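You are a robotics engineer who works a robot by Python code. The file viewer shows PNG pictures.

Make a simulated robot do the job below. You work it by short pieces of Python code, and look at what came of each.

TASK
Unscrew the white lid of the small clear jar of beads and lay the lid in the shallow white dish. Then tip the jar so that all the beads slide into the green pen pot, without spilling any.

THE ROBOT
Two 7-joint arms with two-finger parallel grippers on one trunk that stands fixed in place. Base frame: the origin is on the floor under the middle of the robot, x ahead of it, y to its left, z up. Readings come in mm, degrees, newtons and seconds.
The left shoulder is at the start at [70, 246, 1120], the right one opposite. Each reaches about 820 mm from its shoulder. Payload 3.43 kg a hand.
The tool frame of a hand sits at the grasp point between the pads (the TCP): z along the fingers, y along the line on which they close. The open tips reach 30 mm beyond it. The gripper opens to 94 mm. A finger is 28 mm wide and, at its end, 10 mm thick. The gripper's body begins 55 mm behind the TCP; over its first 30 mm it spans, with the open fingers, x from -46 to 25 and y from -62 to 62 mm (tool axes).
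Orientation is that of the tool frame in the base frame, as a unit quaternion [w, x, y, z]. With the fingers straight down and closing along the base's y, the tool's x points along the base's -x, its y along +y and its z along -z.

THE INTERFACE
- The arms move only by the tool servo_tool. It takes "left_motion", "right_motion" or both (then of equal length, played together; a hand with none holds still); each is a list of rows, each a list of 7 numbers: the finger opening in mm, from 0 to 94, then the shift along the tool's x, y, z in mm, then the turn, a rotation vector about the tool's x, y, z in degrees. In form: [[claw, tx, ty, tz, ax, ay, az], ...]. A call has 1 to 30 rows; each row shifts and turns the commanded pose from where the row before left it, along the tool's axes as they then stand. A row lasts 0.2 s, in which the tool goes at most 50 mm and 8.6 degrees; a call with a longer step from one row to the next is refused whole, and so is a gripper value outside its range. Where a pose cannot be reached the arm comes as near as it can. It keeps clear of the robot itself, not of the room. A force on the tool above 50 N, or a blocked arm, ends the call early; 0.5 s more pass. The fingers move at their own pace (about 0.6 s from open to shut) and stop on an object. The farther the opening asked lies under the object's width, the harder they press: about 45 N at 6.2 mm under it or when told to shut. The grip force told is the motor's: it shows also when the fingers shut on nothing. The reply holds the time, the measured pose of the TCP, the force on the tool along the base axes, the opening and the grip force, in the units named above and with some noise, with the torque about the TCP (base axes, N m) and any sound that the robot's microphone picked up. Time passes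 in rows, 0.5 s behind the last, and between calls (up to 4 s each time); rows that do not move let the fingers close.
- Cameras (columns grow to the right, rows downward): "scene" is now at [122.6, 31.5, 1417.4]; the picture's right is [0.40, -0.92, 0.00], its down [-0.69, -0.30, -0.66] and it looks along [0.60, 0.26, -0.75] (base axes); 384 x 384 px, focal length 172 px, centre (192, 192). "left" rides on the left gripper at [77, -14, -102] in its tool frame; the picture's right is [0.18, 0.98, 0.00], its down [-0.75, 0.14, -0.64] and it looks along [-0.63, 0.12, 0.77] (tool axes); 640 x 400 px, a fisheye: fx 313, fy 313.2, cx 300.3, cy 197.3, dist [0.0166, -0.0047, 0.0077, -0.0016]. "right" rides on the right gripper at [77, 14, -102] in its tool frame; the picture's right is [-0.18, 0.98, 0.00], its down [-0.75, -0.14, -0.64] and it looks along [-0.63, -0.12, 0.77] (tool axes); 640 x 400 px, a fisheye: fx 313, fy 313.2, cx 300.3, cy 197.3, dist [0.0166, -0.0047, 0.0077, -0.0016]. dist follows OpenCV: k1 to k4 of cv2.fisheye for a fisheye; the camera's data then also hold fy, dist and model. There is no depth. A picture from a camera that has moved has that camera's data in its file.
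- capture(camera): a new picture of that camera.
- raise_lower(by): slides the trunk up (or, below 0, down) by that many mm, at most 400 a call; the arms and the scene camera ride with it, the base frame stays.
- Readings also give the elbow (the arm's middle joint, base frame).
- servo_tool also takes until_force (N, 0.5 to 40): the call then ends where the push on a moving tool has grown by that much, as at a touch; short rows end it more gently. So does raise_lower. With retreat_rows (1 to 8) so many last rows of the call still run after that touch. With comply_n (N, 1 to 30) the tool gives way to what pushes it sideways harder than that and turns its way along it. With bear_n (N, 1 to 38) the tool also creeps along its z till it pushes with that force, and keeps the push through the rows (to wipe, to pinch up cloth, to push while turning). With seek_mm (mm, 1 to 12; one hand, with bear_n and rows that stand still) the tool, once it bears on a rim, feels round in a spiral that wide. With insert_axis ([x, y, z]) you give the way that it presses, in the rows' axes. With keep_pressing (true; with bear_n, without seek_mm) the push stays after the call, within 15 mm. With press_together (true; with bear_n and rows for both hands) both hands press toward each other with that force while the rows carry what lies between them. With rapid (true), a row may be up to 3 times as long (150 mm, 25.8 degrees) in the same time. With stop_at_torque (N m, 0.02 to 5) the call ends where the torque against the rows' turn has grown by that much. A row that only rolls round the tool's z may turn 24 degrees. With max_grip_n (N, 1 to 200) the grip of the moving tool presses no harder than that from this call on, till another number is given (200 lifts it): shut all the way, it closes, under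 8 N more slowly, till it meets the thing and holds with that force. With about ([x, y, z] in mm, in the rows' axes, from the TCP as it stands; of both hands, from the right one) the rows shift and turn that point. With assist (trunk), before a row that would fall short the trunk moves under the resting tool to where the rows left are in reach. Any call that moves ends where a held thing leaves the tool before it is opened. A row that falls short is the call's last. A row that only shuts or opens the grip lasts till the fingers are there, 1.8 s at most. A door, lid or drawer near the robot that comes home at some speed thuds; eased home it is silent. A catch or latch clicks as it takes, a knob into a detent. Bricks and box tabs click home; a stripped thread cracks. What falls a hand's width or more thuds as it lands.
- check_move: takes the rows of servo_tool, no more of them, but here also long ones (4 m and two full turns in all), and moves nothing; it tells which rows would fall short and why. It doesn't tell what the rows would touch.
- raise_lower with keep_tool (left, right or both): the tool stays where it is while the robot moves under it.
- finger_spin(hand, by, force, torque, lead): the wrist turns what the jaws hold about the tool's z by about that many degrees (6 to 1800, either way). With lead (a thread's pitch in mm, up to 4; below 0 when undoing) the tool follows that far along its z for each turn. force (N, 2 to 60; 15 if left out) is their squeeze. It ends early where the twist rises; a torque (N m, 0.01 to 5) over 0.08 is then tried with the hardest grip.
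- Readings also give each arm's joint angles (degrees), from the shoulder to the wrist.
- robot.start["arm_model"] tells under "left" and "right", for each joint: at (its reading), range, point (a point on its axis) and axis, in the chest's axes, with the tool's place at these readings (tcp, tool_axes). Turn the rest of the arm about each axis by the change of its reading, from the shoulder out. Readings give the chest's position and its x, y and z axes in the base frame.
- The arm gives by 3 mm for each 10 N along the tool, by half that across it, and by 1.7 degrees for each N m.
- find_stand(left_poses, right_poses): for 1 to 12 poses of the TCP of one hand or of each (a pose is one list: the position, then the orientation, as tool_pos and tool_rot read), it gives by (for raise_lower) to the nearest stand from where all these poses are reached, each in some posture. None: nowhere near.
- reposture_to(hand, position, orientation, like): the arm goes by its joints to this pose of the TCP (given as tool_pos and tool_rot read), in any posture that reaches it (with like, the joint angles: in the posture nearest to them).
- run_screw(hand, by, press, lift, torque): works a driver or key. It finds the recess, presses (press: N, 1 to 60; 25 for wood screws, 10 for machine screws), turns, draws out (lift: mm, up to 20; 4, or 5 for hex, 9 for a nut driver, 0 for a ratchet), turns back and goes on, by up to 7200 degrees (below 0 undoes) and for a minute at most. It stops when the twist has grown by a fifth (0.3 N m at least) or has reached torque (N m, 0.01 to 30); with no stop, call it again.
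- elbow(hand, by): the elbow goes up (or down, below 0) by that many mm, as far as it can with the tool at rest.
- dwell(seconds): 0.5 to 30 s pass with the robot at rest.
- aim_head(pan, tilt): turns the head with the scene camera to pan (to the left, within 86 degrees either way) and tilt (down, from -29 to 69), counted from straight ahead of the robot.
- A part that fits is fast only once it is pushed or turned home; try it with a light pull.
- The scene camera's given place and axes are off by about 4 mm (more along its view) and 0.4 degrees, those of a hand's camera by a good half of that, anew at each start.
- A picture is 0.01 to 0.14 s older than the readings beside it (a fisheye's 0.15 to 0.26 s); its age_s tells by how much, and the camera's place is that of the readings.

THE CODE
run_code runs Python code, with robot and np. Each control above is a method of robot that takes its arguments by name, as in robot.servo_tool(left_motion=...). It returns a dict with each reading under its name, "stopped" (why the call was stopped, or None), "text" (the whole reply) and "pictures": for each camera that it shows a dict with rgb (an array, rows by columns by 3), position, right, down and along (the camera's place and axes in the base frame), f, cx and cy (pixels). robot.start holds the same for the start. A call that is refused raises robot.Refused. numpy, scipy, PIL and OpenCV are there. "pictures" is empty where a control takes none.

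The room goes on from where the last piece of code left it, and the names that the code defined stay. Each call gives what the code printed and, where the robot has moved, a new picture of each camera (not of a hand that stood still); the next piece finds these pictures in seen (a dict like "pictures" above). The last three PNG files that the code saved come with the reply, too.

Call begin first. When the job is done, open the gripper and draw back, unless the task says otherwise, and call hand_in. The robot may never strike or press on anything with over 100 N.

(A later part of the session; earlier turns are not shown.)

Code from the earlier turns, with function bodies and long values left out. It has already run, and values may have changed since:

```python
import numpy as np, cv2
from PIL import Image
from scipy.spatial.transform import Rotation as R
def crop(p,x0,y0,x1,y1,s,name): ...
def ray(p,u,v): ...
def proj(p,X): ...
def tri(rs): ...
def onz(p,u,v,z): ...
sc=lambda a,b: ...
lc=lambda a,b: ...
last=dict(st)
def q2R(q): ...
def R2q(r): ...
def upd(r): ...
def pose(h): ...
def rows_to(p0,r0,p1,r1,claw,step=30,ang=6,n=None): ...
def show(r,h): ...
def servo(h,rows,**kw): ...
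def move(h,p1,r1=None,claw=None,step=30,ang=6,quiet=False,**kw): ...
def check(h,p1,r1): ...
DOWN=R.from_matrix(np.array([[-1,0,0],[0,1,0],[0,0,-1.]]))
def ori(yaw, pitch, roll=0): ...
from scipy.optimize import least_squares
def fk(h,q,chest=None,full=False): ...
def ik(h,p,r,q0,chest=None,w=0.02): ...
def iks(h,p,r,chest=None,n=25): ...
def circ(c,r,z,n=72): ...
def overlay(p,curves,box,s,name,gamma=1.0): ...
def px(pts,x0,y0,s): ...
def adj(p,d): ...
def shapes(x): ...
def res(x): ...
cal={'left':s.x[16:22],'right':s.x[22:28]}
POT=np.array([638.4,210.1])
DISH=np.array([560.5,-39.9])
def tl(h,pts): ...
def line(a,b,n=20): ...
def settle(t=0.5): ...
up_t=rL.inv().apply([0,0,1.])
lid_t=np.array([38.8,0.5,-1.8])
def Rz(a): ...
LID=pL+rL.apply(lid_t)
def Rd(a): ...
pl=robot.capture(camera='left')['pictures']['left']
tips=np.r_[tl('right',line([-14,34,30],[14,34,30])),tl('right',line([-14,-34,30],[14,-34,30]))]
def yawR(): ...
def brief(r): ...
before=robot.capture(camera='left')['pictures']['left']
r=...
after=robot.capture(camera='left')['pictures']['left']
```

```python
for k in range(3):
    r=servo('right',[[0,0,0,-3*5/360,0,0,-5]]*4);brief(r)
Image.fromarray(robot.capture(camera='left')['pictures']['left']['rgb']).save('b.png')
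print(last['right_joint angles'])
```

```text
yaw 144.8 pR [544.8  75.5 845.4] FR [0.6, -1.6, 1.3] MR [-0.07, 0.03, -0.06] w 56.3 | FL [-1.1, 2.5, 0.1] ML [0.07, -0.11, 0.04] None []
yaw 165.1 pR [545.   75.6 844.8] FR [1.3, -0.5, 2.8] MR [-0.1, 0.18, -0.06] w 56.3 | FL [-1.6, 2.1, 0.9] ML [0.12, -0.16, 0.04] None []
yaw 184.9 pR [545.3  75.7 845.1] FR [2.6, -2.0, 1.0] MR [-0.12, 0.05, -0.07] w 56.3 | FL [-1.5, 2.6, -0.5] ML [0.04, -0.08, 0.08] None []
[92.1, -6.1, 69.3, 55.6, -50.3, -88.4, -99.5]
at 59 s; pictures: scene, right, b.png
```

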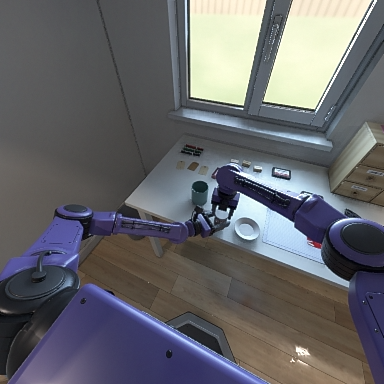

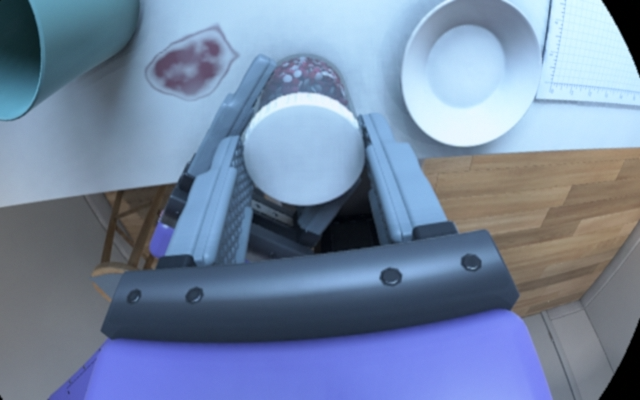

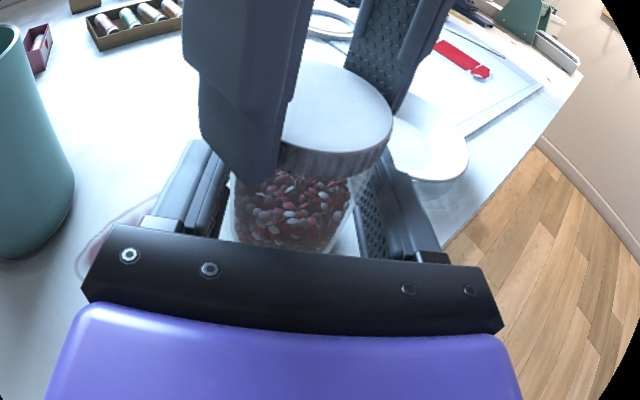

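```python
total=90
def stroke():
    global total
    servo('right',[[67,0,0,0,0,0,0]]*2)
    r=servo('right',[[67,0,0,0,0,0,10]]*9)
    r=servo('right',[[0,0,0,0,0,0,0]]*3,max_grip_n=30);brief(r)
    r=servo('right',[[0,0,0,-3*6/360,0,0,-6]]*15+[[0,0,0,0,0,0,0]]*2);brief(r)
    total+=90
def pull():
    f0=last['right_contact_force'][2]
    r=servo('right',[[0,0,0,-1.25,0,0,0]]*2+[[0,0,0,0,0,0,0]]*3);print('pull',total,end=' ');brief(r)
    free=last['right_contact_force'][2]-f0>-1.5 and last['right_contact_force'][2]>-1.5
    if not free: r=servo('right',[[0,0,0,1.25,0,0,0]]*2)
    return free
stroke();free=pull()
if not free:
    stroke();free=pull()
print(free)
Image.fromarray(robot.capture(camera='left')['pictures']['left']['rgb']).save('b.png')
```

```text
yaw 94.9 pR [545.8  75.7 844.3] FR [1.2, 0.3, 0.4] MR [0.01, -0.02, 0.0] w 56.2 | FL [-1.8, -1.6, 0.6] ML [0.04, 0.0, 0.01] None []
yaw 185.2 pR [544.8  74.  844.8] FR [1.8, -2.1, 0.0] MR [-0.23, 0.09, -0.1] w 56.2 | FL [-1.6, 3.1, 0.3] ML [0.11, -0.13, 0.04] None []
pull 180 yaw 185.4 pR [544.9  75.8 847. ] FR [1.7, -2.8, -4.4] MR [-0.28, 0.1, -0.05] w 56.2 | FL [-0.4, 2.6, 3.1] ML [0.09, -0.12, 0.03] None []
yaw 94.9 pR [544.9  75.8 844.9] FR [2.9, 1.0, -0.8] MR [0.05, -0.04, 0.02] w 56.6 | FL [-2.0, -0.5, 0.4] ML [0.07, -0.09, 0.0] None []
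yaw 185.2 pR [544.8  75.5 845.2] FR [1.6, -1.9, -0.9] MR [-0.25, 0.08, -0.06] w 56.6 | FL [-0.7, 1.9, 1.8] ML [0.12, -0.15, 0.05] None []
pull 270 yaw 185.2 pR [546.2  75.7 847.5] FR [1.1, -2.0, -4.0] MR [-0.33, 0.1, -0.04] w 56.6 | FL [-0.7, 3.3, 3.3] ML [0.09, -0.13, 0.03] None []
False
at 79 s; pictures: scene, b.png
```

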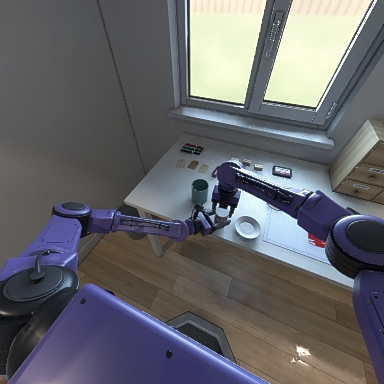

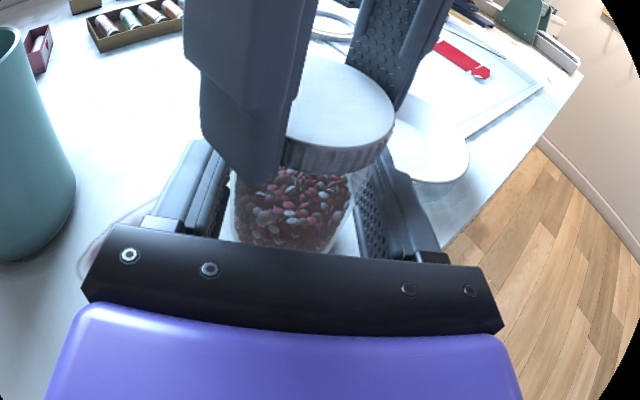

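```python
for i in range(2):
    stroke();free=pull()
    if free: break
print(free)
Image.fromarray(robot.capture(camera='left')['pictures']['left']['rgb']).save('b.png')
```

```text
yaw 94.8 pR [546.1  77.2 847. ] FR [2.9, 0.1, 1.4] MR [-0.02, -0.03, 0.0] w 56.3 | FL [-2.6, -1.0, -0.1] ML [0.08, -0.13, -0.03] None []
yaw 185.0 pR [545.8  75.2 850. ] FR [-0.5, -2.2, -1.2] MR [-0.07, 0.0, 0.03] w 56.3 | FL [0.1, 1.8, 0.4] ML [-0.06, -0.01, 0.08] None []
pull 360 yaw 185.0 pR [545.6  76.1 850.4] FR [-0.1, -0.4, 0.7] MR [-0.03, 0.01, 0.03] w 56.3 | FL [0.4, 0.2, -0.8] ML [0.01, 0.02, -0.01] None []
True
at 90 s; pictures: scene, right, b.png
```

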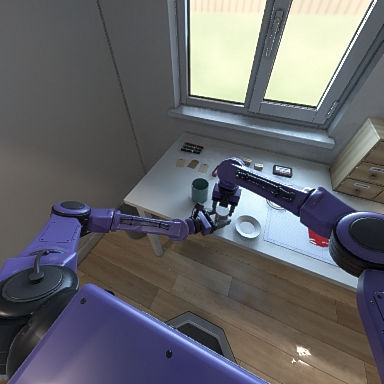

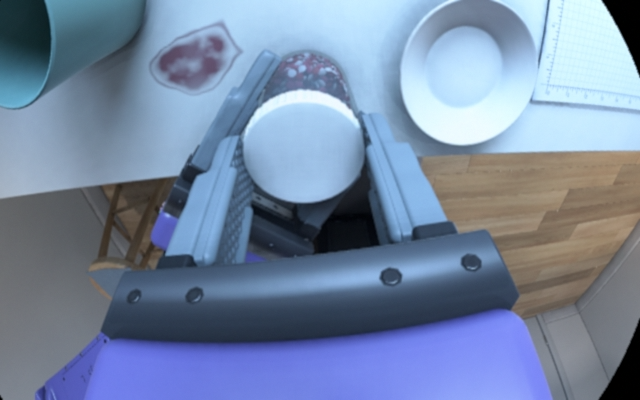

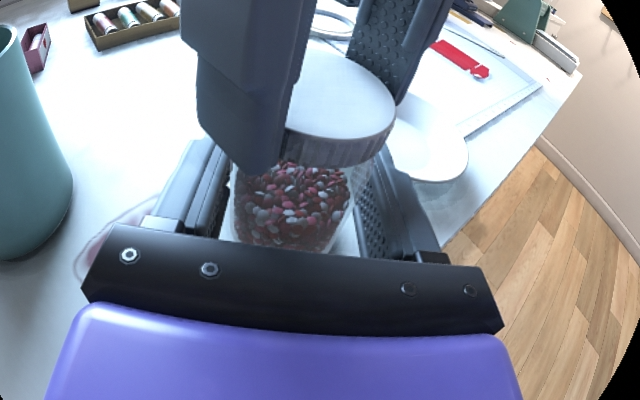

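```python
r=servo('right',[[0,0,0,-2,0,0,0]]*7,until_force=4);brief(r)
if not r['stopped']:
    r=servo('right',[[0,0,0,-6,0,0,0]]*4,until_force=4);brief(r)
show(r,'left');print(last['chest position'])
pl=robot.capture(camera='left')['pictures']['left']
Image.fromarray(cv2.resize(pl['rgb'][0:280,150:470],None,fx=3,fy=3,interpolation=cv2.INTER_CUBIC)).save('b.png')
```

```text
yaw 185.0 pR [544.3  76.1 865.3] FR [0.6, 0.4, 0.3] MR [0.03, 0.01, 0.02] w 56.3 | FL [0.5, -0.1, 0.9] ML [0.02, 0.02, 0.02] None []
yaw 185.0 pR [545.7  74.9 888.2] FR [0.2, 0.0, -0.9] MR [-0.02, 0.03, 0.0] w 56.3 | FL [-0.1, -0.7, 0.1] ML [0.04, 0.01, 0.0] None []
left t 93.1 pos [540.1  81.1 788.6] z [0.748, -0.629, -0.211] x [0.167, -0.128, 0.978] F [-0.1, -0.7, 0.1] M [0.04, 0.01, 0.0] w 59.1 g 37.9 stop None
[-0.3, -0.3, 1102.6]
at 93 s; pictures: scene, right, b.png
```

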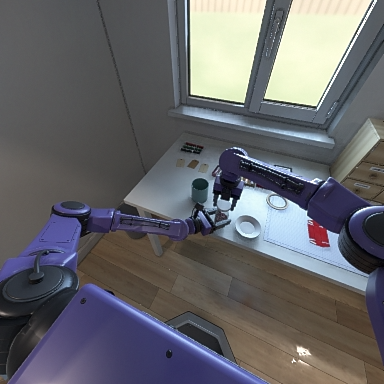

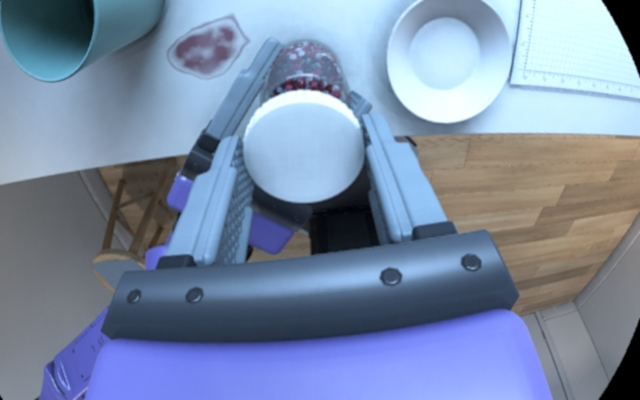

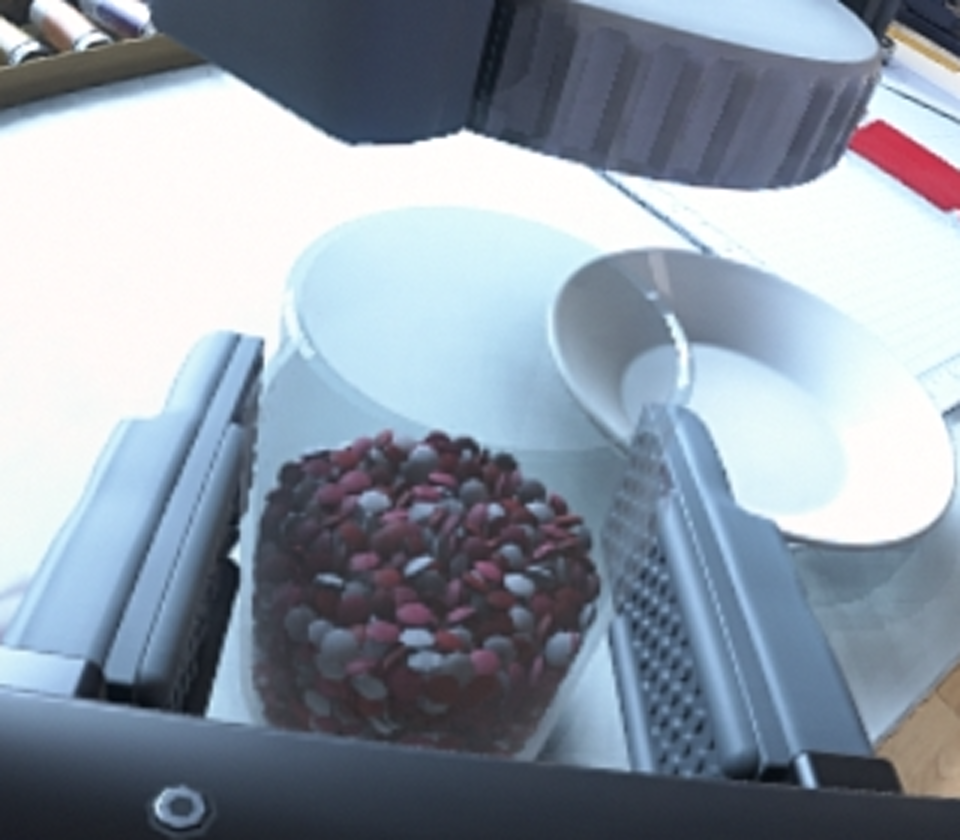

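```python
pr=seen['right']
overlay(adj(pr,cal['right']),[circ(DISH,54,766.5),circ(DISH,31,750.5)],(370,0,530,140),5,'a.png')
r=move('right',np.r_[DISH,888],Rd(170),step=20,ang=4)
r=move('right',np.r_[DISH,825],Rd(170),step=15,ang=4)
r=settle();show(r,'right');show(r,'left')
pr=robot.capture(camera='right')['pictures']['right']; pl=robot.capture(camera='left')['pictures']['left']
overlay(adj(pr,cal['right']),[circ(DISH,54,766.5),circ(DISH,31,750.5)],(200,20,420,240),4,'b.png')
overlay(adj(pl,cal['left']),[circ(DISH,54,766.5),circ(DISH,31,750.5)],(280,0,520,200),4,'c.png')
```

```text
right t 94.8 pos [559.6 -38.1 888.1] z [0.0, -0.0, -1.0] x [0.986, -0.169, 0.0] F [0.1, 1.2, -0.3] M [0.05, -0.03, -0.02] w 56.3 g 26.1 stop None
right t 96.4 pos [559.3 -40.6 824.9] z [0.0, 0.004, -1.0] x [0.984, -0.177, -0.0] F [-0.1, -1.0, -0.1] M [0.0, 0.01, -0.03] w 56.3 g 26.5 stop None
right t 96.9 pos [559.4 -40.5 824.7] z [0.0, 0.004, -1.0] x [0.984, -0.177, -0.0] F [0.1, 0.1, 0.5] M [0.01, 0.0, 0.0] w 56.3 g 27.0 stop None
left t 96.9 pos [539.7  80.1 787.6] z [0.748, -0.629, -0.211] x [0.167, -0.128, 0.978] F [-0.9, -0.9, -0.3] M [0.04, 0.0, 0.0] w 59.1 g 37.8 stop None
at 97 s; pictures: scene, right, a.png, b.png, c.png
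```

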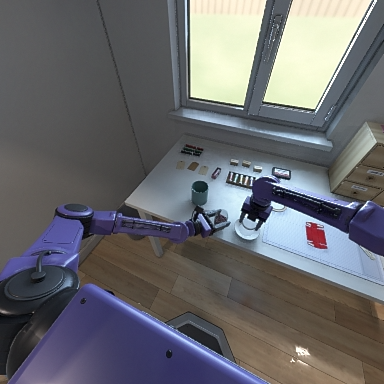

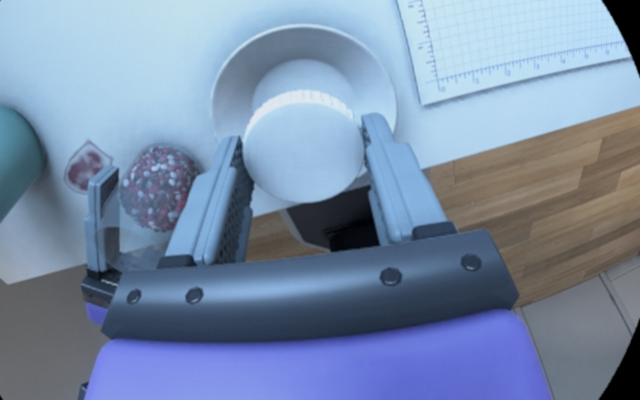

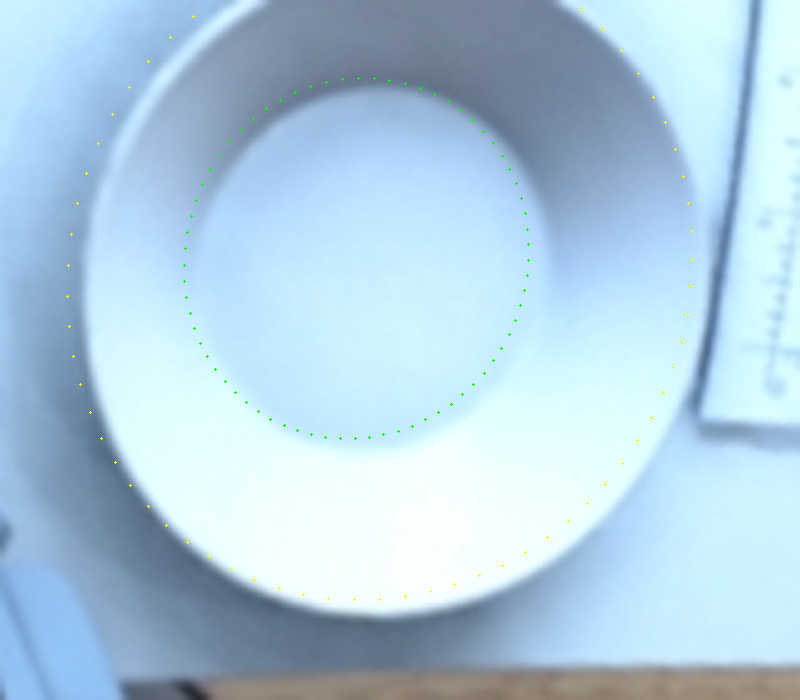

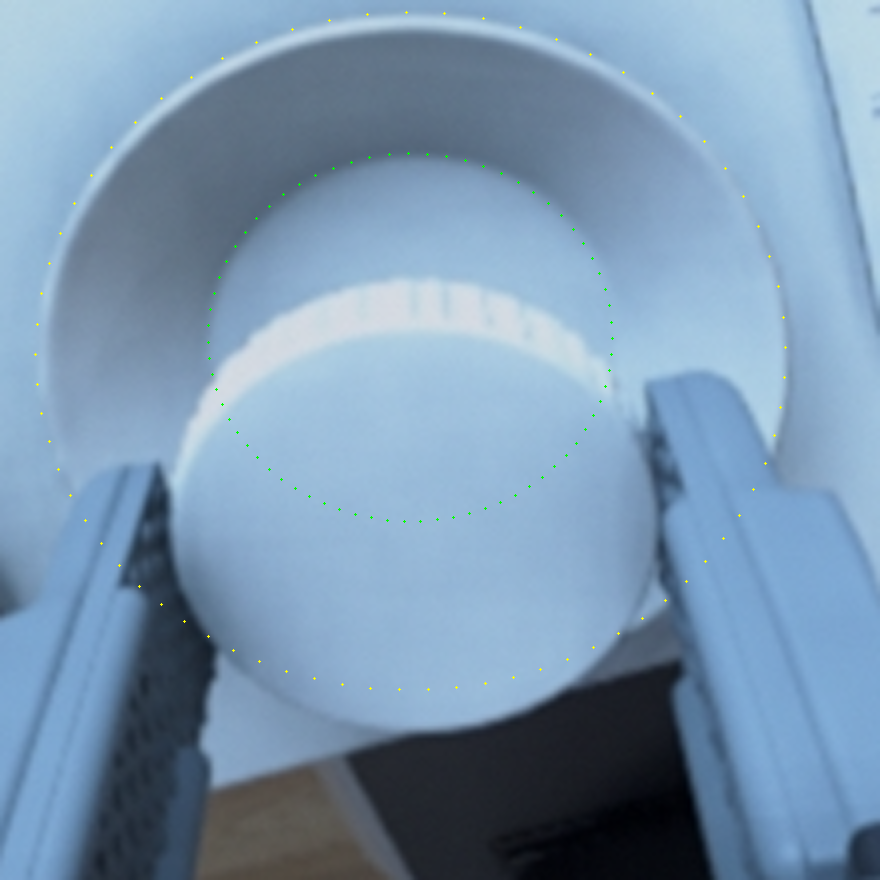

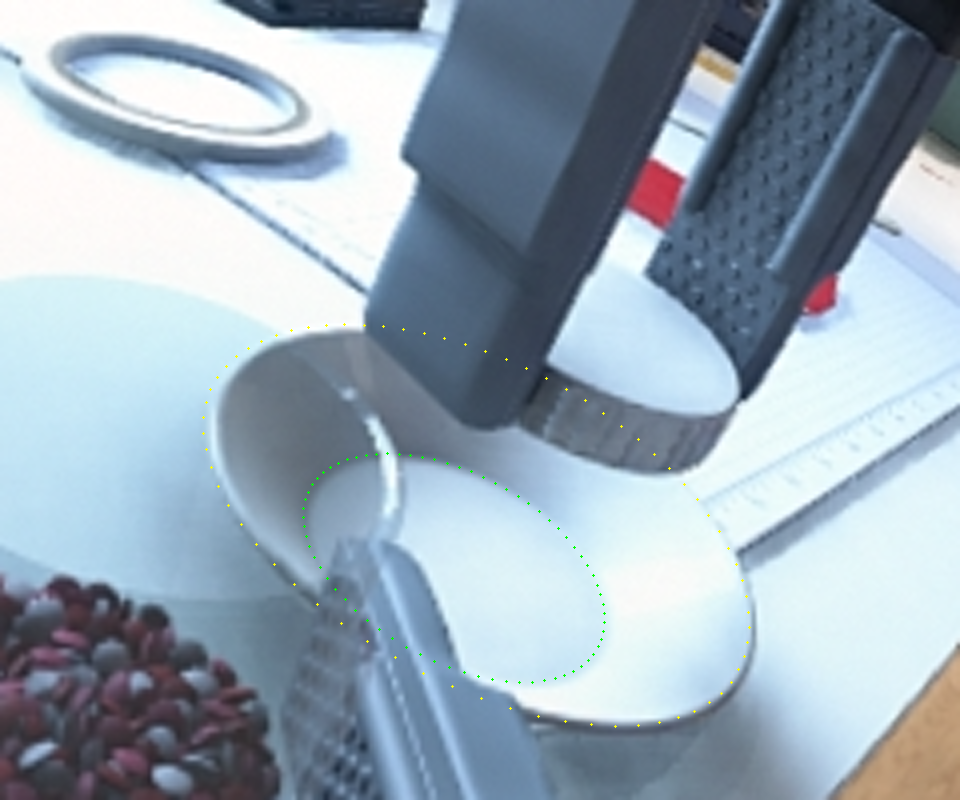

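```python
D2=np.array([560,-41.])
r=move('right',np.r_[D2,797],Rd(170),step=7,until_force=3)
r=settle();show(r,'right')
r=move('right',np.r_[D2,776],Rd(170),step=1,until_force=2)
r=settle();show(r,'right')
pl=robot.capture(camera='left')['pictures']['left']
overlay(adj(pl,cal['left']),[],(280,0,520,200),4,'c.png')
```

```text
right t 98.5 pos [559.7 -42.8 798.4] z [0.001, -0.006, -1.0] x [0.984, -0.177, 0.003] F [0.2, -1.1, -0.4] M [-0.01, 0.02, 0.04] w 56.3 g 26.2 stop None
right t 99.0 pos [559.4 -42.5 798.3] z [0.001, -0.006, -1.0] x [0.984, -0.177, 0.003] F [0.1, 0.3, -0.2] M [0.0, 0.0, -0.04] w 56.3 g 26.3 stop None
right t 102.5 pos [562.  -39.2 785.3] z [0.002, -0.004, -1.0] x [0.984, -0.177, 0.002] F [-0.3, -0.1, 0.1] M [-0.01, -0.02, -0.01] w 56.3 g 26.1 stop stopped in row 15 (right hand): the force on the tool changed by as much as was asked; the commanded pose now lies on the row's line, as far along as the tool got
right t 103.0 pos [562.1 -39.9 785.8] z [0.002, -0.004, -1.0] x [0.985, -0.175, 0.002] F [-0.3, -0.1, 0.1] M [0.01, 0.02, 0.01] w 56.3 g 26.4 stop None
at 103 s; pictures: scene, right, c.png
```

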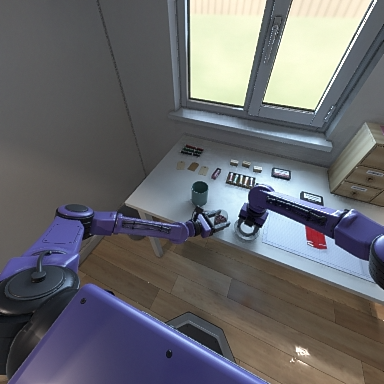

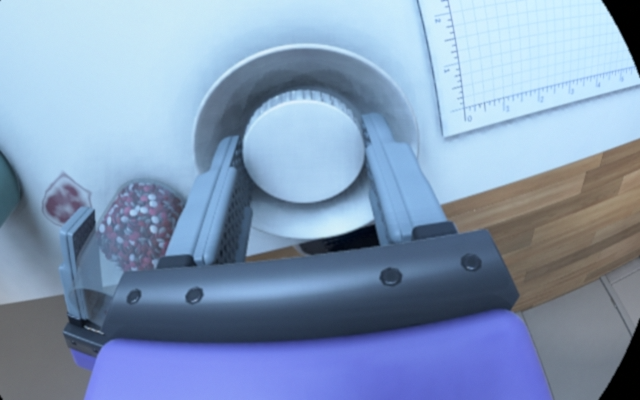

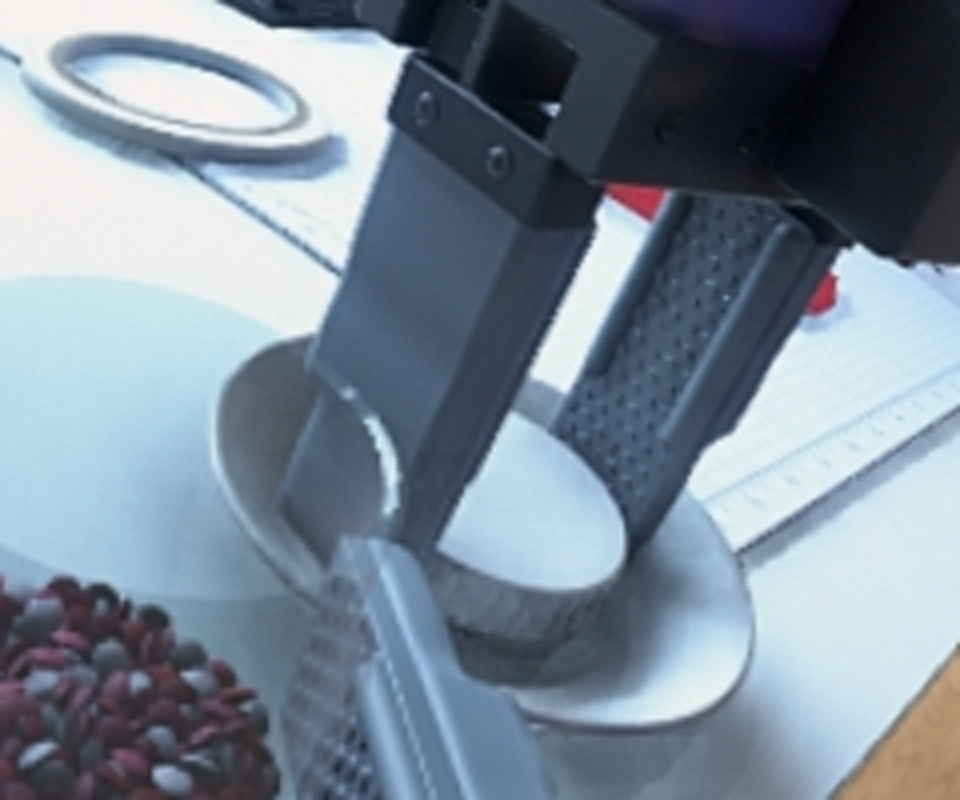

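```python
r=servo('right',[[0,0,0,-0.8,0,0,0]])
r=servo('right',[[60,0,0,0,0,0,0]]*3);brief(r)
r=servo('right',[[61,0,0,-3,0,0,0]]*3+[[66,0,0,-8,0,0,0]]*6);brief(r);print(r['text'])
```

```text
yaw 169.8 pR [561.4 -39.6 787.7] FR [0.0, 0.4, 0.3] MR [0.04, 0.02, -0.02] w 60.1 | FL [-0.3, -0.5, -1.3] ML [-0.03, -0.02, 0.01] None []
yaw 169.8 pR [562.9 -41.4 844.1] FR [-0.1, -0.1, -0.5] MR [0.05, -0.01, 0.01] w 66.1 | FL [-0.2, -0.2, -1.1] ML [0.04, -0.02, -0.01] None []
time: 106.7
left_tool_pos: [539.7, 80.1, 787.6]
left_tool_rot: [0.218, 0.732, -0.263, 0.589]
left_contact_force: [-0.2, -0.2, -1.1]
left_moment: [0.04, -0.02, -0.01]
left_width: 58.8
left_grasp_force: 38.1
left_joint angles: [50.9, 49.2, 86.7, 101.6, -71.0, 27.6, 120.1]
left_elbow: [235.7, 445.0, 990.9]
right_tool_pos: [562.9, -41.4, 844.1]
right_tool_rot: [-0.002, 0.996, -0.089, -0.001]
right_contact_force: [-0.1, -0.1, -0.5]
right_moment: [0.05, -0.01, 0.01]
right_width: 66.1
right_grasp_force: 0.1
right_joint angles: [99.4, 11.5, 60.4, 72.1, -48.8, -79.3, -93.0]
right_elbow: [356.8, -276.5, 1155.3]
right joints allow a turn about the tool's z of: [280.0, -90.0]
trunk travel left (down, up): [-703.0, 137.0]
chest position: [1.0, 0.7, 1123.7]
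chest axes: [[1.0, 0.0, -0.0002], [0.0, 1.0, -0.0001], [0.0002, 0.0001, 1.0]]
head pan, tilt: [23.5, 48.8]
at 107 s; pictures: scene, right
```

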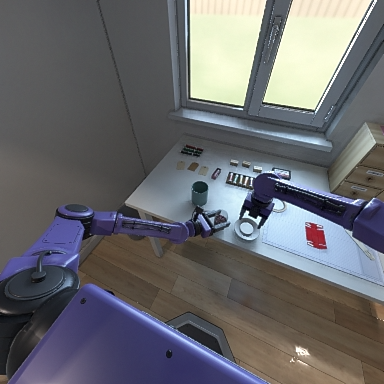

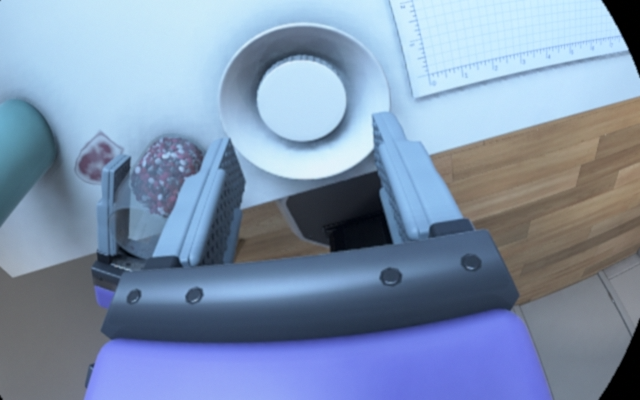

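```python
r=move('right',[560,-70,900],Rd(150),claw=94,step=25,ang=7)
Rv3=Rz(90)*R.from_euler('y',-20,degrees=True)*DOWN
r=move('right',[550,-40,890],Rv3,step=25,ang=7)
r=servo('left',[[0,0,0,0,0,0,0]]*4,max_grip_n=45);show(r,'left')
pr=robot.capture(camera='right')['pictures']['right']; pl=robot.capture(camera='left')['pictures']['left']
pL,rL=pose('left'); M0=pL+rL.apply(lid_t); print(M0)
cur=[circ(M0,26,M0[2]-2),circ(M0,30,M0[2]-82)]
overlay(adj(pr,cal['right']),cur,(220,90,400,270),5,'a.png',1.0)
overlay(adj(pl,cal['left']),cur,(210,50,410,260),5,'b.png',2.0)
```

```text
right t 107.9 pos [559.8 -69.7 900.8] z [-0.003, -0.003, -1.0] x [0.869, -0.495, -0.001] F [0.0, 0.2, 0.1] M [0.01, 0.02, 0.01] w 93.6 g 0.2 stop None
right t 110.5 pos [549.2 -39.5 890.2] z [-0.001, 0.341, -0.94] x [-0.004, -0.94, -0.341] F [-0.8, -0.5, 0.2] M [0.0, -0.01, -0.01] w 93.6 g 0.2 stop None
left t 111.3 pos [539.7  80.1 787.6] z [0.748, -0.629, -0.213] x [0.17, -0.129, 0.977] F [-0.8, 0.3, -0.4] M [0.01, -0.01, -0.01] w 58.8 g 37.7 stop None
[544.6  75.8 825.9]
at 111 s; pictures: scene, right, a.png, b.png
```

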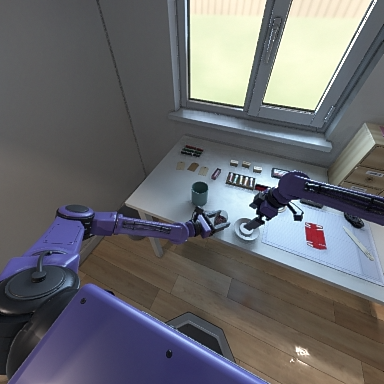

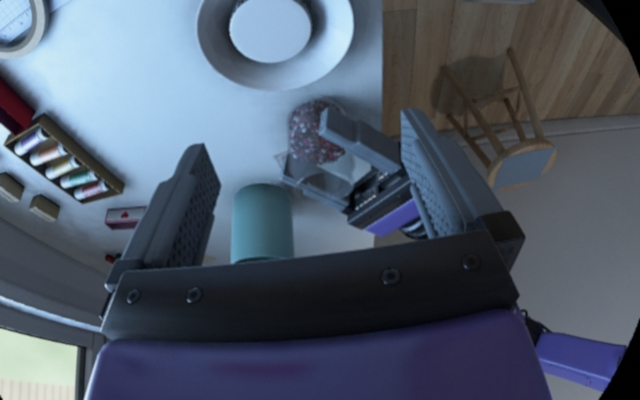

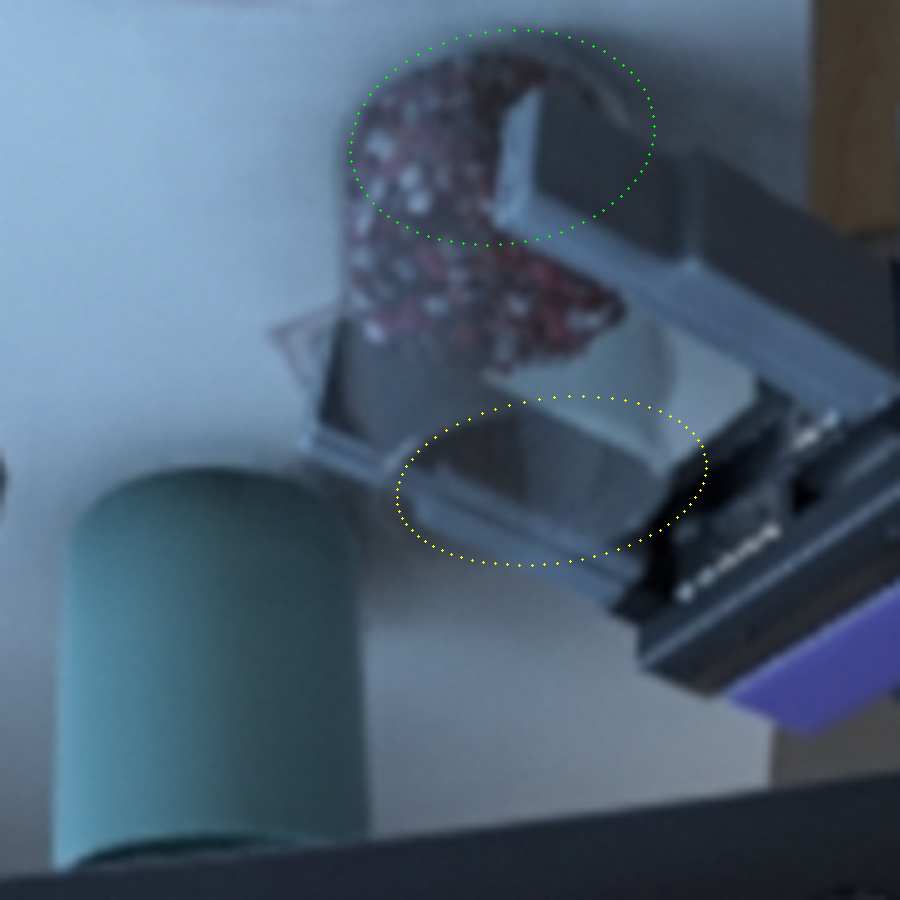

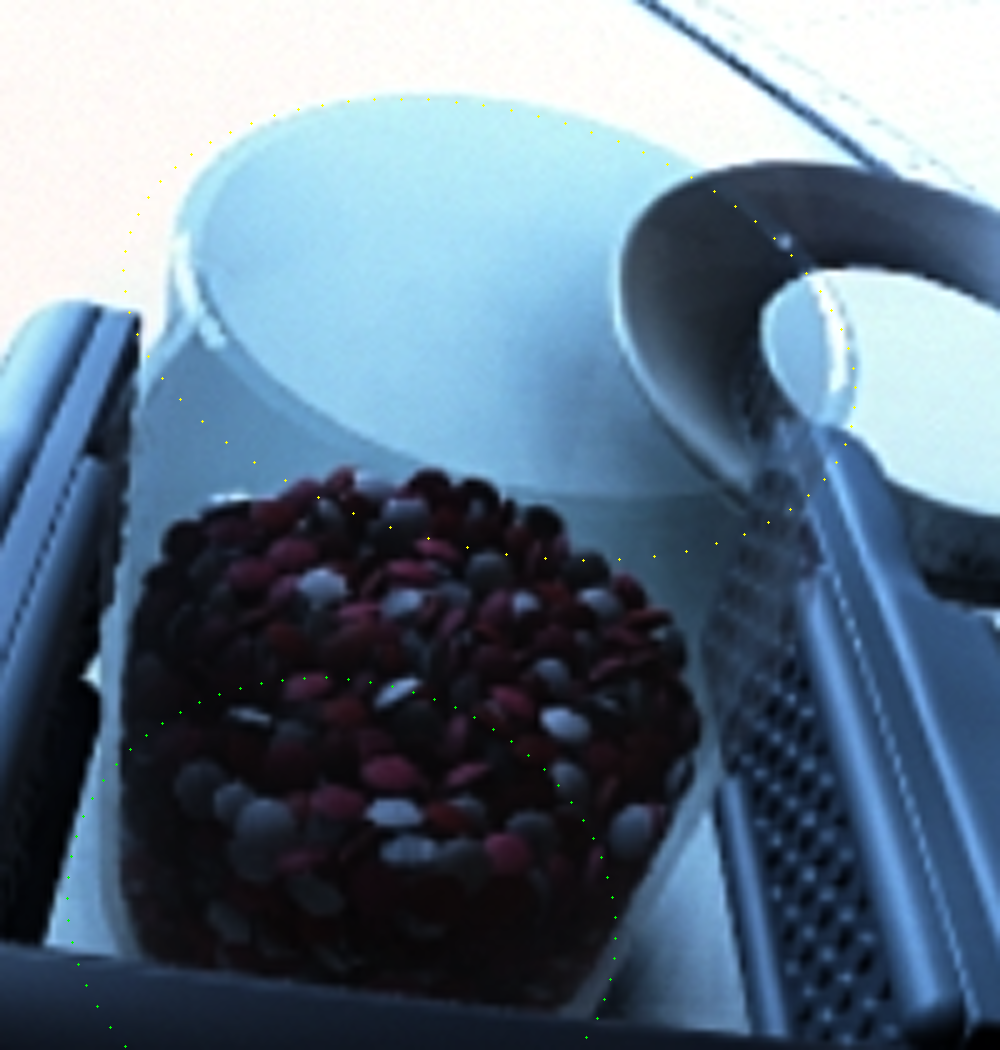

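```python
uv=px([(172,260),(200,180),(280,118),(420,94),(560,112),(690,175),(790,245),(845,320),(857,370),(700,497),(560,498),(420,472),(290,405),(210,335)],210,50,5)
q=adj(pl,cal['left'])
for z in [822,824,826]:
    P=np.array([onz(q,u,v,z) for u,v in uv])
    s2=least_squares(lambda c:np.hypot(P[:,0]-c[0],P[:,1]-c[1])-c[2],[545,75,25.])
    print(z,s2.x,np.std(s2.fun).round(2),rL.inv().apply(np.r_[s2.x[:2],z]-pL))
r=servo('left',[[0,0,0,0,0,0,0]]*5,max_grip_n=28);show(r,'left')
r=settle(1.0);show(r,'left')
```

```text
822 [547.9  70.7  25. ] 0.56 [36.2  2.3  4.8]
824 [545.9  72.9  24.2] 0.55 [37.6  1.9  1.4]
826 [543.9  75.1  23.4] 0.53 [38.9  1.5 -1.9]
left t 112.4 pos [539.7  80.1 787.6] z [0.748, -0.629, -0.211] x [0.167, -0.128, 0.978] F [-0.4, -0.7, 0.8] M [0.03, -0.03, -0.05] w 59.2 g 27.3 stop None
left t 113.4 pos [539.7  80.1 787.6] z [0.748, -0.629, -0.211] x [0.167, -0.128, 0.978] F [-0.4, -0.8, 0.8] M [0.02, 0.0, 0.02] w 59.2 g 27.6 stop None
at 113 s; pictures: scene
```

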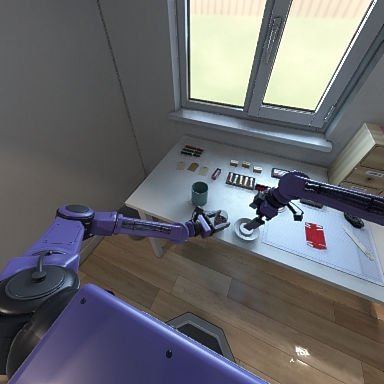

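```python
mouth_t=np.array([38.2,1.2,-0.5]); a_t=up_t/np.linalg.norm(up_t)
s_t=np.array([0,1,0.]);s_t-=a_t*(s_t@a_t);s_t/=np.linalg.norm(s_t); f_t=np.cross(a_t,s_t)
lip_t=mouth_t+22*s_t
def box(x0,x1,y0,y1,z0,z1,d=4):
    g=np.meshgrid(*[np.linspace(a,b,max(2,int(abs(b-a)/d)+1)) for a,b in((x0,x1),(y0,y1),(z0,z1))]); return np.stack([k.ravel() for k in g],1)
an=np.linspace(0,2*np.pi,48,endpoint=False)
jarpts=np.vstack([mouth_t-dd*a_t+(24.5 if dd<8 else 31)*(np.outer(np.cos(an),s_t)+np.outer(np.sin(an),f_t)) for dd in np.arange(0,83,2.)])
hand=np.vstack([box(-15,15,29,41,0,30),box(-15,15,29,46,-55,0),box(-15,15,-41,-29,0,30),box(-15,15,-46,-29,-55,0),box(-46,25,-62,62,-100,-55,6),box(-45,45,-45,45,-230,-100,10),box(60,112,-32,4,-130,-90,6)])
ALL=np.vstack([jarpts,hand])
def clear(p,r_):
    X=p+r_.apply(ALL); rad=np.hypot(X[:,0]-POT[0],X[:,1]-POT[1])
    dr=np.maximum(np.abs(rad-38)-1.7,0); dz=np.maximum(X[:,2]-841.5,0)
    return np.hypot(dr,dz).min(), X[:,2].min()-746
HEAD=-8
hv=np.array([np.cos(np.radians(HEAD)),np.sin(np.radians(HEAD)),0]); dv_=np.array([hv[1],-hv[0],0])
R0=R.from_matrix(np.c_[[0,0,1.],dv_,hv]@np.c_[a_t,s_t,f_t].T)
def pourpose(th,delta,h):
    r_=R.from_rotvec(hv*np.radians(th))*R0
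    return np.r_[POT,841.5+h]-delta*dv_-r_.apply(lip_t),r_
q=np.array(last['left_joint angles'])
for th in [0,20,40,50,60,70,80,90,100,110,120,130,140,150,160,170]:
    delta=np.interp(th,[0,50,120,170],[14,14,14,20])
    for h in np.arange(0,120,1.):
        p,r_=pourpose(th,delta,h); c=clear(p,r_)
        if c[0]>=8: break
    q,e=ik('left',p,r_,q)
    print(th,'h',h,'tcp',p,'clear',np.round(c,1),q,round(e,1))
```

```text
0 h 90.0 tcp [636.  247.8 894.1] clear [  8.  103.5] [ 66.7  61.1  86.2 105.2 -35.2  45.1  95.4] 0.0
20 h 88.0 tcp [637.6 259.1 902.2] clear [  8.3 103.4] [ 71.1  61.   81.7 106.  -35.1  51.2  74.7] 0.0
40 h 64.0 tcp [638.6 266.3 891.6] clear [ 8.1 80.4] [ 72.4  59.   77.5 104.2 -40.5  57.9  57.8] 0.0
50 h 59.0 tcp [638.9 268.1 894.1] clear [ 8.  79.2] [ 73.6  58.2  75.7 104.  -42.6  61.2  48.5] 0.0
60 h 50.0 tcp [638.9 268.5 892.7] clear [ 8.1 76.4] [ 74.2  57.1  73.8 103.3 -45.4  64.5  39.9] 0.0
70 h 42.0 tcp [638.8 267.7 892.3] clear [ 8.1 76.6] [ 74.8  55.9  72.  102.6 -48.4  67.8  31.2] 0.0
80 h 36.0 tcp [638.5 265.5 893.7] clear [ 8.1 80.7] [ 75.5  54.8  70.3 102.1 -51.2  70.8  22.3] 0.0
90 h 31.0 tcp [638.  262.1 895.5] clear [ 8.1 87.3] [ 76.1  53.6  68.7 101.5 -54.   73.7  13.5] 0.0
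100 h 27.0 tcp [637.4 257.6 897.7] clear [ 8.  82.9] [ 76.7  52.5  67.2 101.  -56.7  76.2   4.6] 0.0
110 h 22.0 tcp [636.6 252.1 897.9] clear [ 8.4 78.2] [ 77.1  51.2  65.6 100.2 -59.6  78.5  -4.1] 0.0
120 h 16.0 tcp [635.7 245.7 896.2] clear [ 8.6 65.1] [ 77.2  49.7  64.1  99.1 -62.6  80.6 -12.6] 0.0
130 h 7.0 tcp [634.9 240.  890.2] clear [ 8.  50.4] [ 77.   48.1  62.5  97.4 -65.8  82.3 -20.5] 0.0
140 h 3.0 tcp [634.1 233.8 888. ] clear [ 8.2 34.9] [ 77.1  46.9  61.   96.3 -68.3  83.4 -28.8] 0.0
150 h 2.0 tcp [633.2 227.4 887.4] clear [ 8.2 21.1] [ 77.5  46.   59.6  95.6 -70.5  83.9 -37.1] 0.0
160 h 1.0 tcp [632.3 221.  885.6] clear [8.3 9.7] [ 77.9  45.1  58.2  94.8 -72.4  84.1 -45.3] 0.0
170 h 0.0 tcp [631.4 215.  882.4] clear [8.7 0.9] [ 78.3  44.2  56.9  94.  -74.1  83.9 -53.3] 0.0
at 113 s; pictures: none, as the robot has not moved
```

```python
pL,rL=pose('left')
r=move('left',pL+[0,0,15],rL,step=5,quiet=True)
r=move('left',pL+[0,0,125],rL,step=12)
TH=[0,20,40,50,60,70,80,90,100,110,120,130,140,150,160]
HH=[105,95,70,62,52,44,37,32,28,23,18,12,10,10,14]
off=np.zeros(3)
def pp(th):
    p,r_=pourpose(th,np.interp(th,[0,120,170],[14,14,20]),np.interp(th,TH,HH)); return p+off,r_
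p,r_=pp(0)
r=move('left',p,r_,step=12,ang=3)
Rv4=Rz(88)*R.from_euler('y',-33,degrees=True)*DOWN
r=move('right',[615,20,935],Rv4,step=25,ang=7)
r=settle();show(r,'left');print(last['left_joint angles'],last['chest position'])
```

```text
left t 117.1 pos [539.9  80.4 914.4] z [0.748, -0.629, -0.213] x [0.17, -0.129, 0.977] F [0.0, 0.0, -1.9] M [0.03, 0.03, 0.01] w 59.2 g 27.6 stop None
left t 121.0 pos [635.5 248.1 908.4] z [0.968, -0.136, -0.21] x [0.208, -0.026, 0.978] F [0.5, -0.2, -0.9] M [0.02, 0.01, 0.0] w 59.2 g 27.9 stop None
right t 122.4 pos [613.1  19.5 934.6] z [0.02, 0.544, -0.839] x [-0.024, -0.839, -0.544] F [0.3, 0.2, -0.8] M [-0.03, -0.02, -0.02] w 93.6 g 0.1 stop None
left t 122.9 pos [635.3 248.6 908. ] z [0.968, -0.136, -0.21] x [0.208, -0.026, 0.978] F [0.8, 0.4, -0.6] M [0.01, -0.01, -0.02] w 59.2 g 27.5 stop None
[73.8, 61.8, 80.0, 107.0, -33.1, 46.3, 95.9] [0.7, 1.5, 1122.6]
at 123 s; pictures: scene, right, left
```

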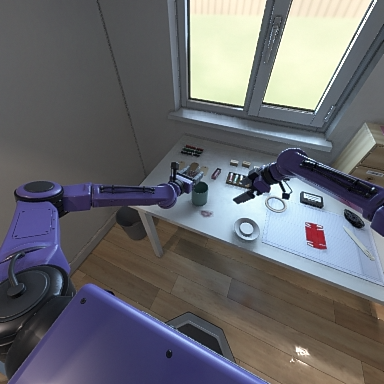

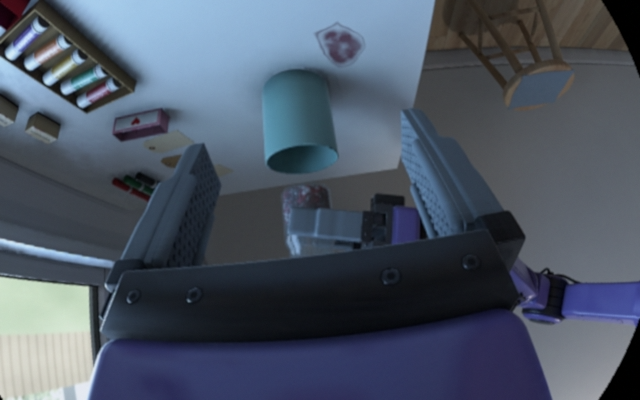

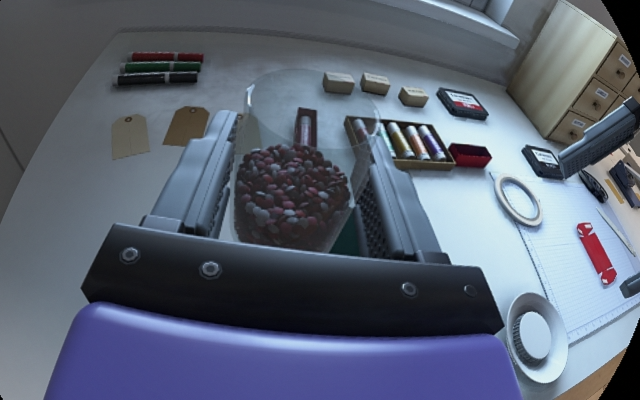

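```python
def tilt(th0,th1,dth,hold=0,**kw):
    p0,r0=pose('left'); rows=[]
    n=int(np.ceil(abs(th1-th0)/dth))
    for th in np.linspace(th0,th1,n+1)[1:]:
        p1,r1=pp(th); rows+=rows_to(p0,r0,p1,r1,0,n=1); p0,r0=p1,r1
    rows+=[[0,0,0,0,0,0,0]]*hold
    for i in range(0,len(rows),30):
        r=servo('left',rows[i:i+30],**kw)
        if r['stopped']: break
    p,r_=pose('left')
    print('tilt %.1f'%np.degrees(np.arccos(r_.apply(a_t)[2])),'lip-pot',p+r_.apply(lip_t)-np.r_[POT,841.5],'clear',np.round(clear(p,r_),1),'F',last['left_contact_force'],'w',last['left_width'],r['stopped'],[l for l in r['text'].split('\n') if 'sound' in l or 'hear' in l])
    return r
def look(ov=True):
    global pr,pl
    pr=robot.capture(camera='right')['pictures']['right']; pl=robot.capture(camera='left')['pictures']['left']
    m=tl('left',mouth_t+24*(np.outer(np.cos(an),s_t)+np.outer(np.sin(an),f_t)))
    cur=[circ(POT,39.3,841.4),m] if ov else []
    overlay(adj(pr,cal['right']),cur,(220,100,400,270),5,'a.png',0.7)
    Image.open('a.png').rotate(180).save('a.png')
    overlay(adj(pl,cal['left']),cur,(180,0,520,280),3,'b.png',0.8)
r=tilt(0,45,3,hold=2);look()
```

```text
tilt 44.7 lip-pot [ 2.2 12.8 67.5] clear [14.4 84.9] F [1.0, 0.6, -1.5] w 59.4 None []
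at 127 s; pictures: scene, left, a.png, b.png
```

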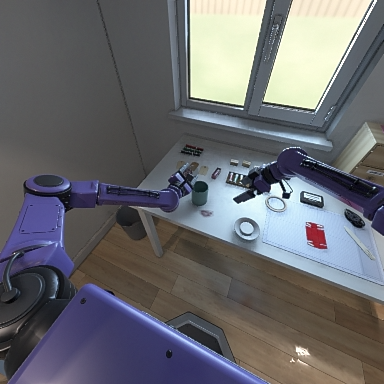

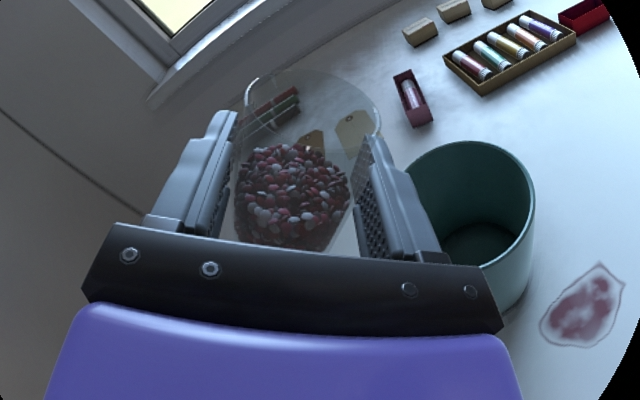

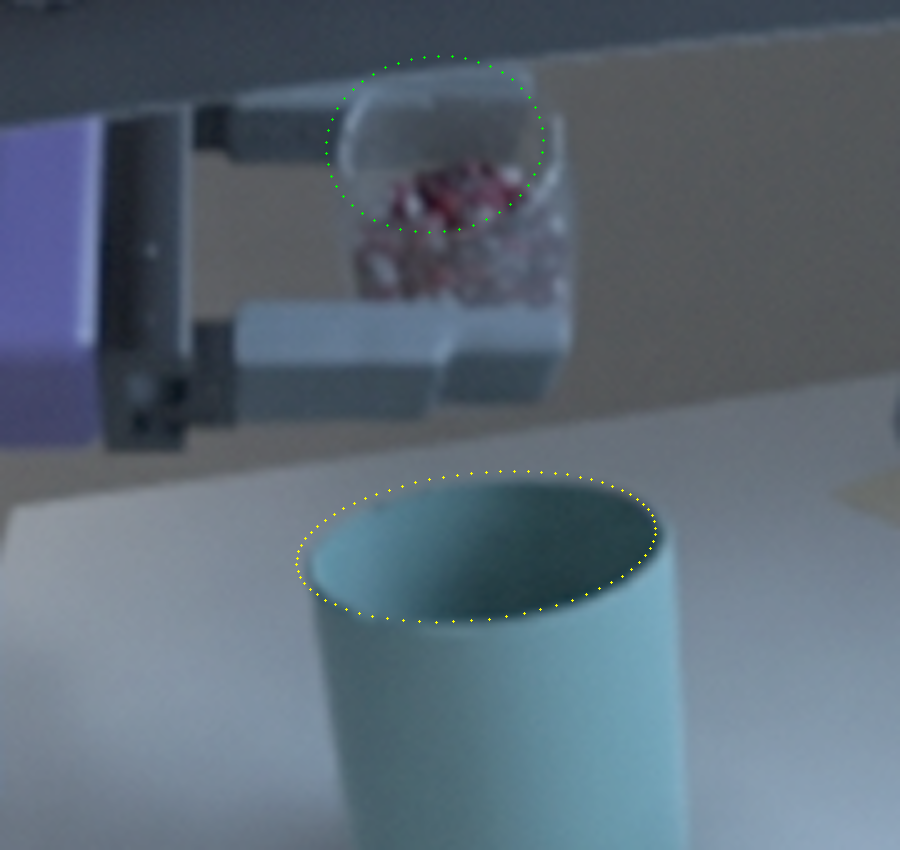

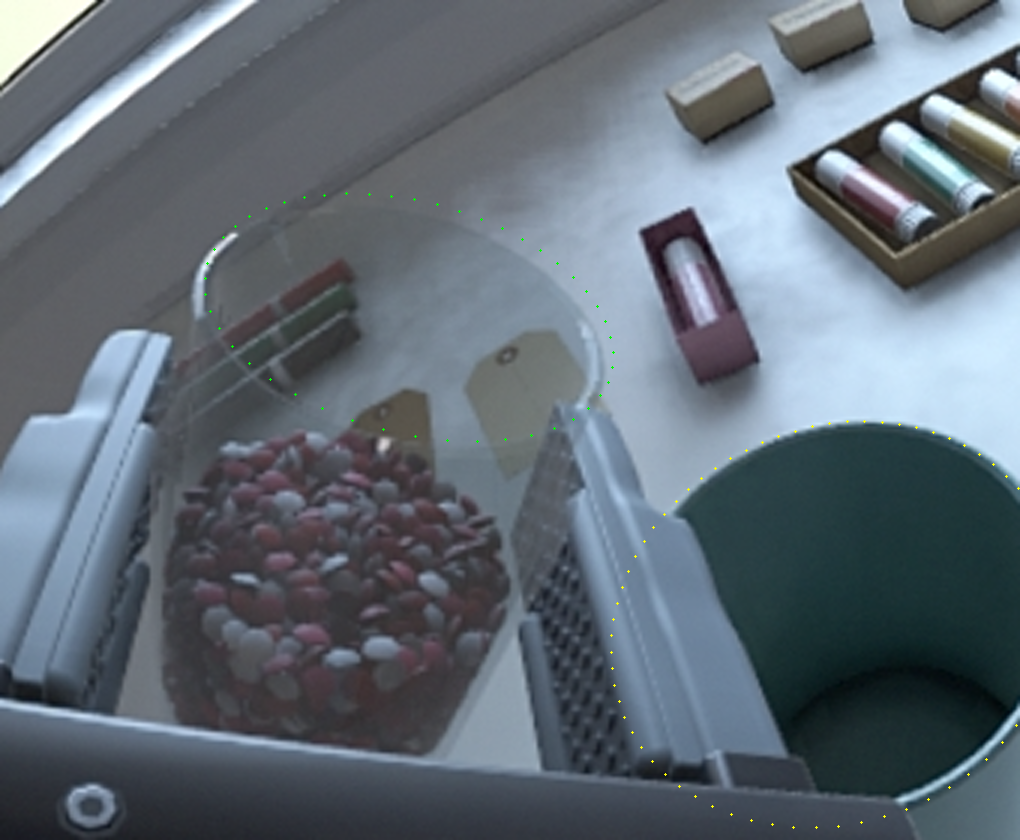

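```python
r=tilt(45,70,1.5,hold=2,until_force=5);look()
```

```text
tilt 70.3 lip-pot [ 1.1 15.3 43.1] clear [ 9.8 78.1] F [-0.5, 0.2, -0.6] w 59.4 None []
at 131 s; pictures: scene, left, a.png, b.png
```

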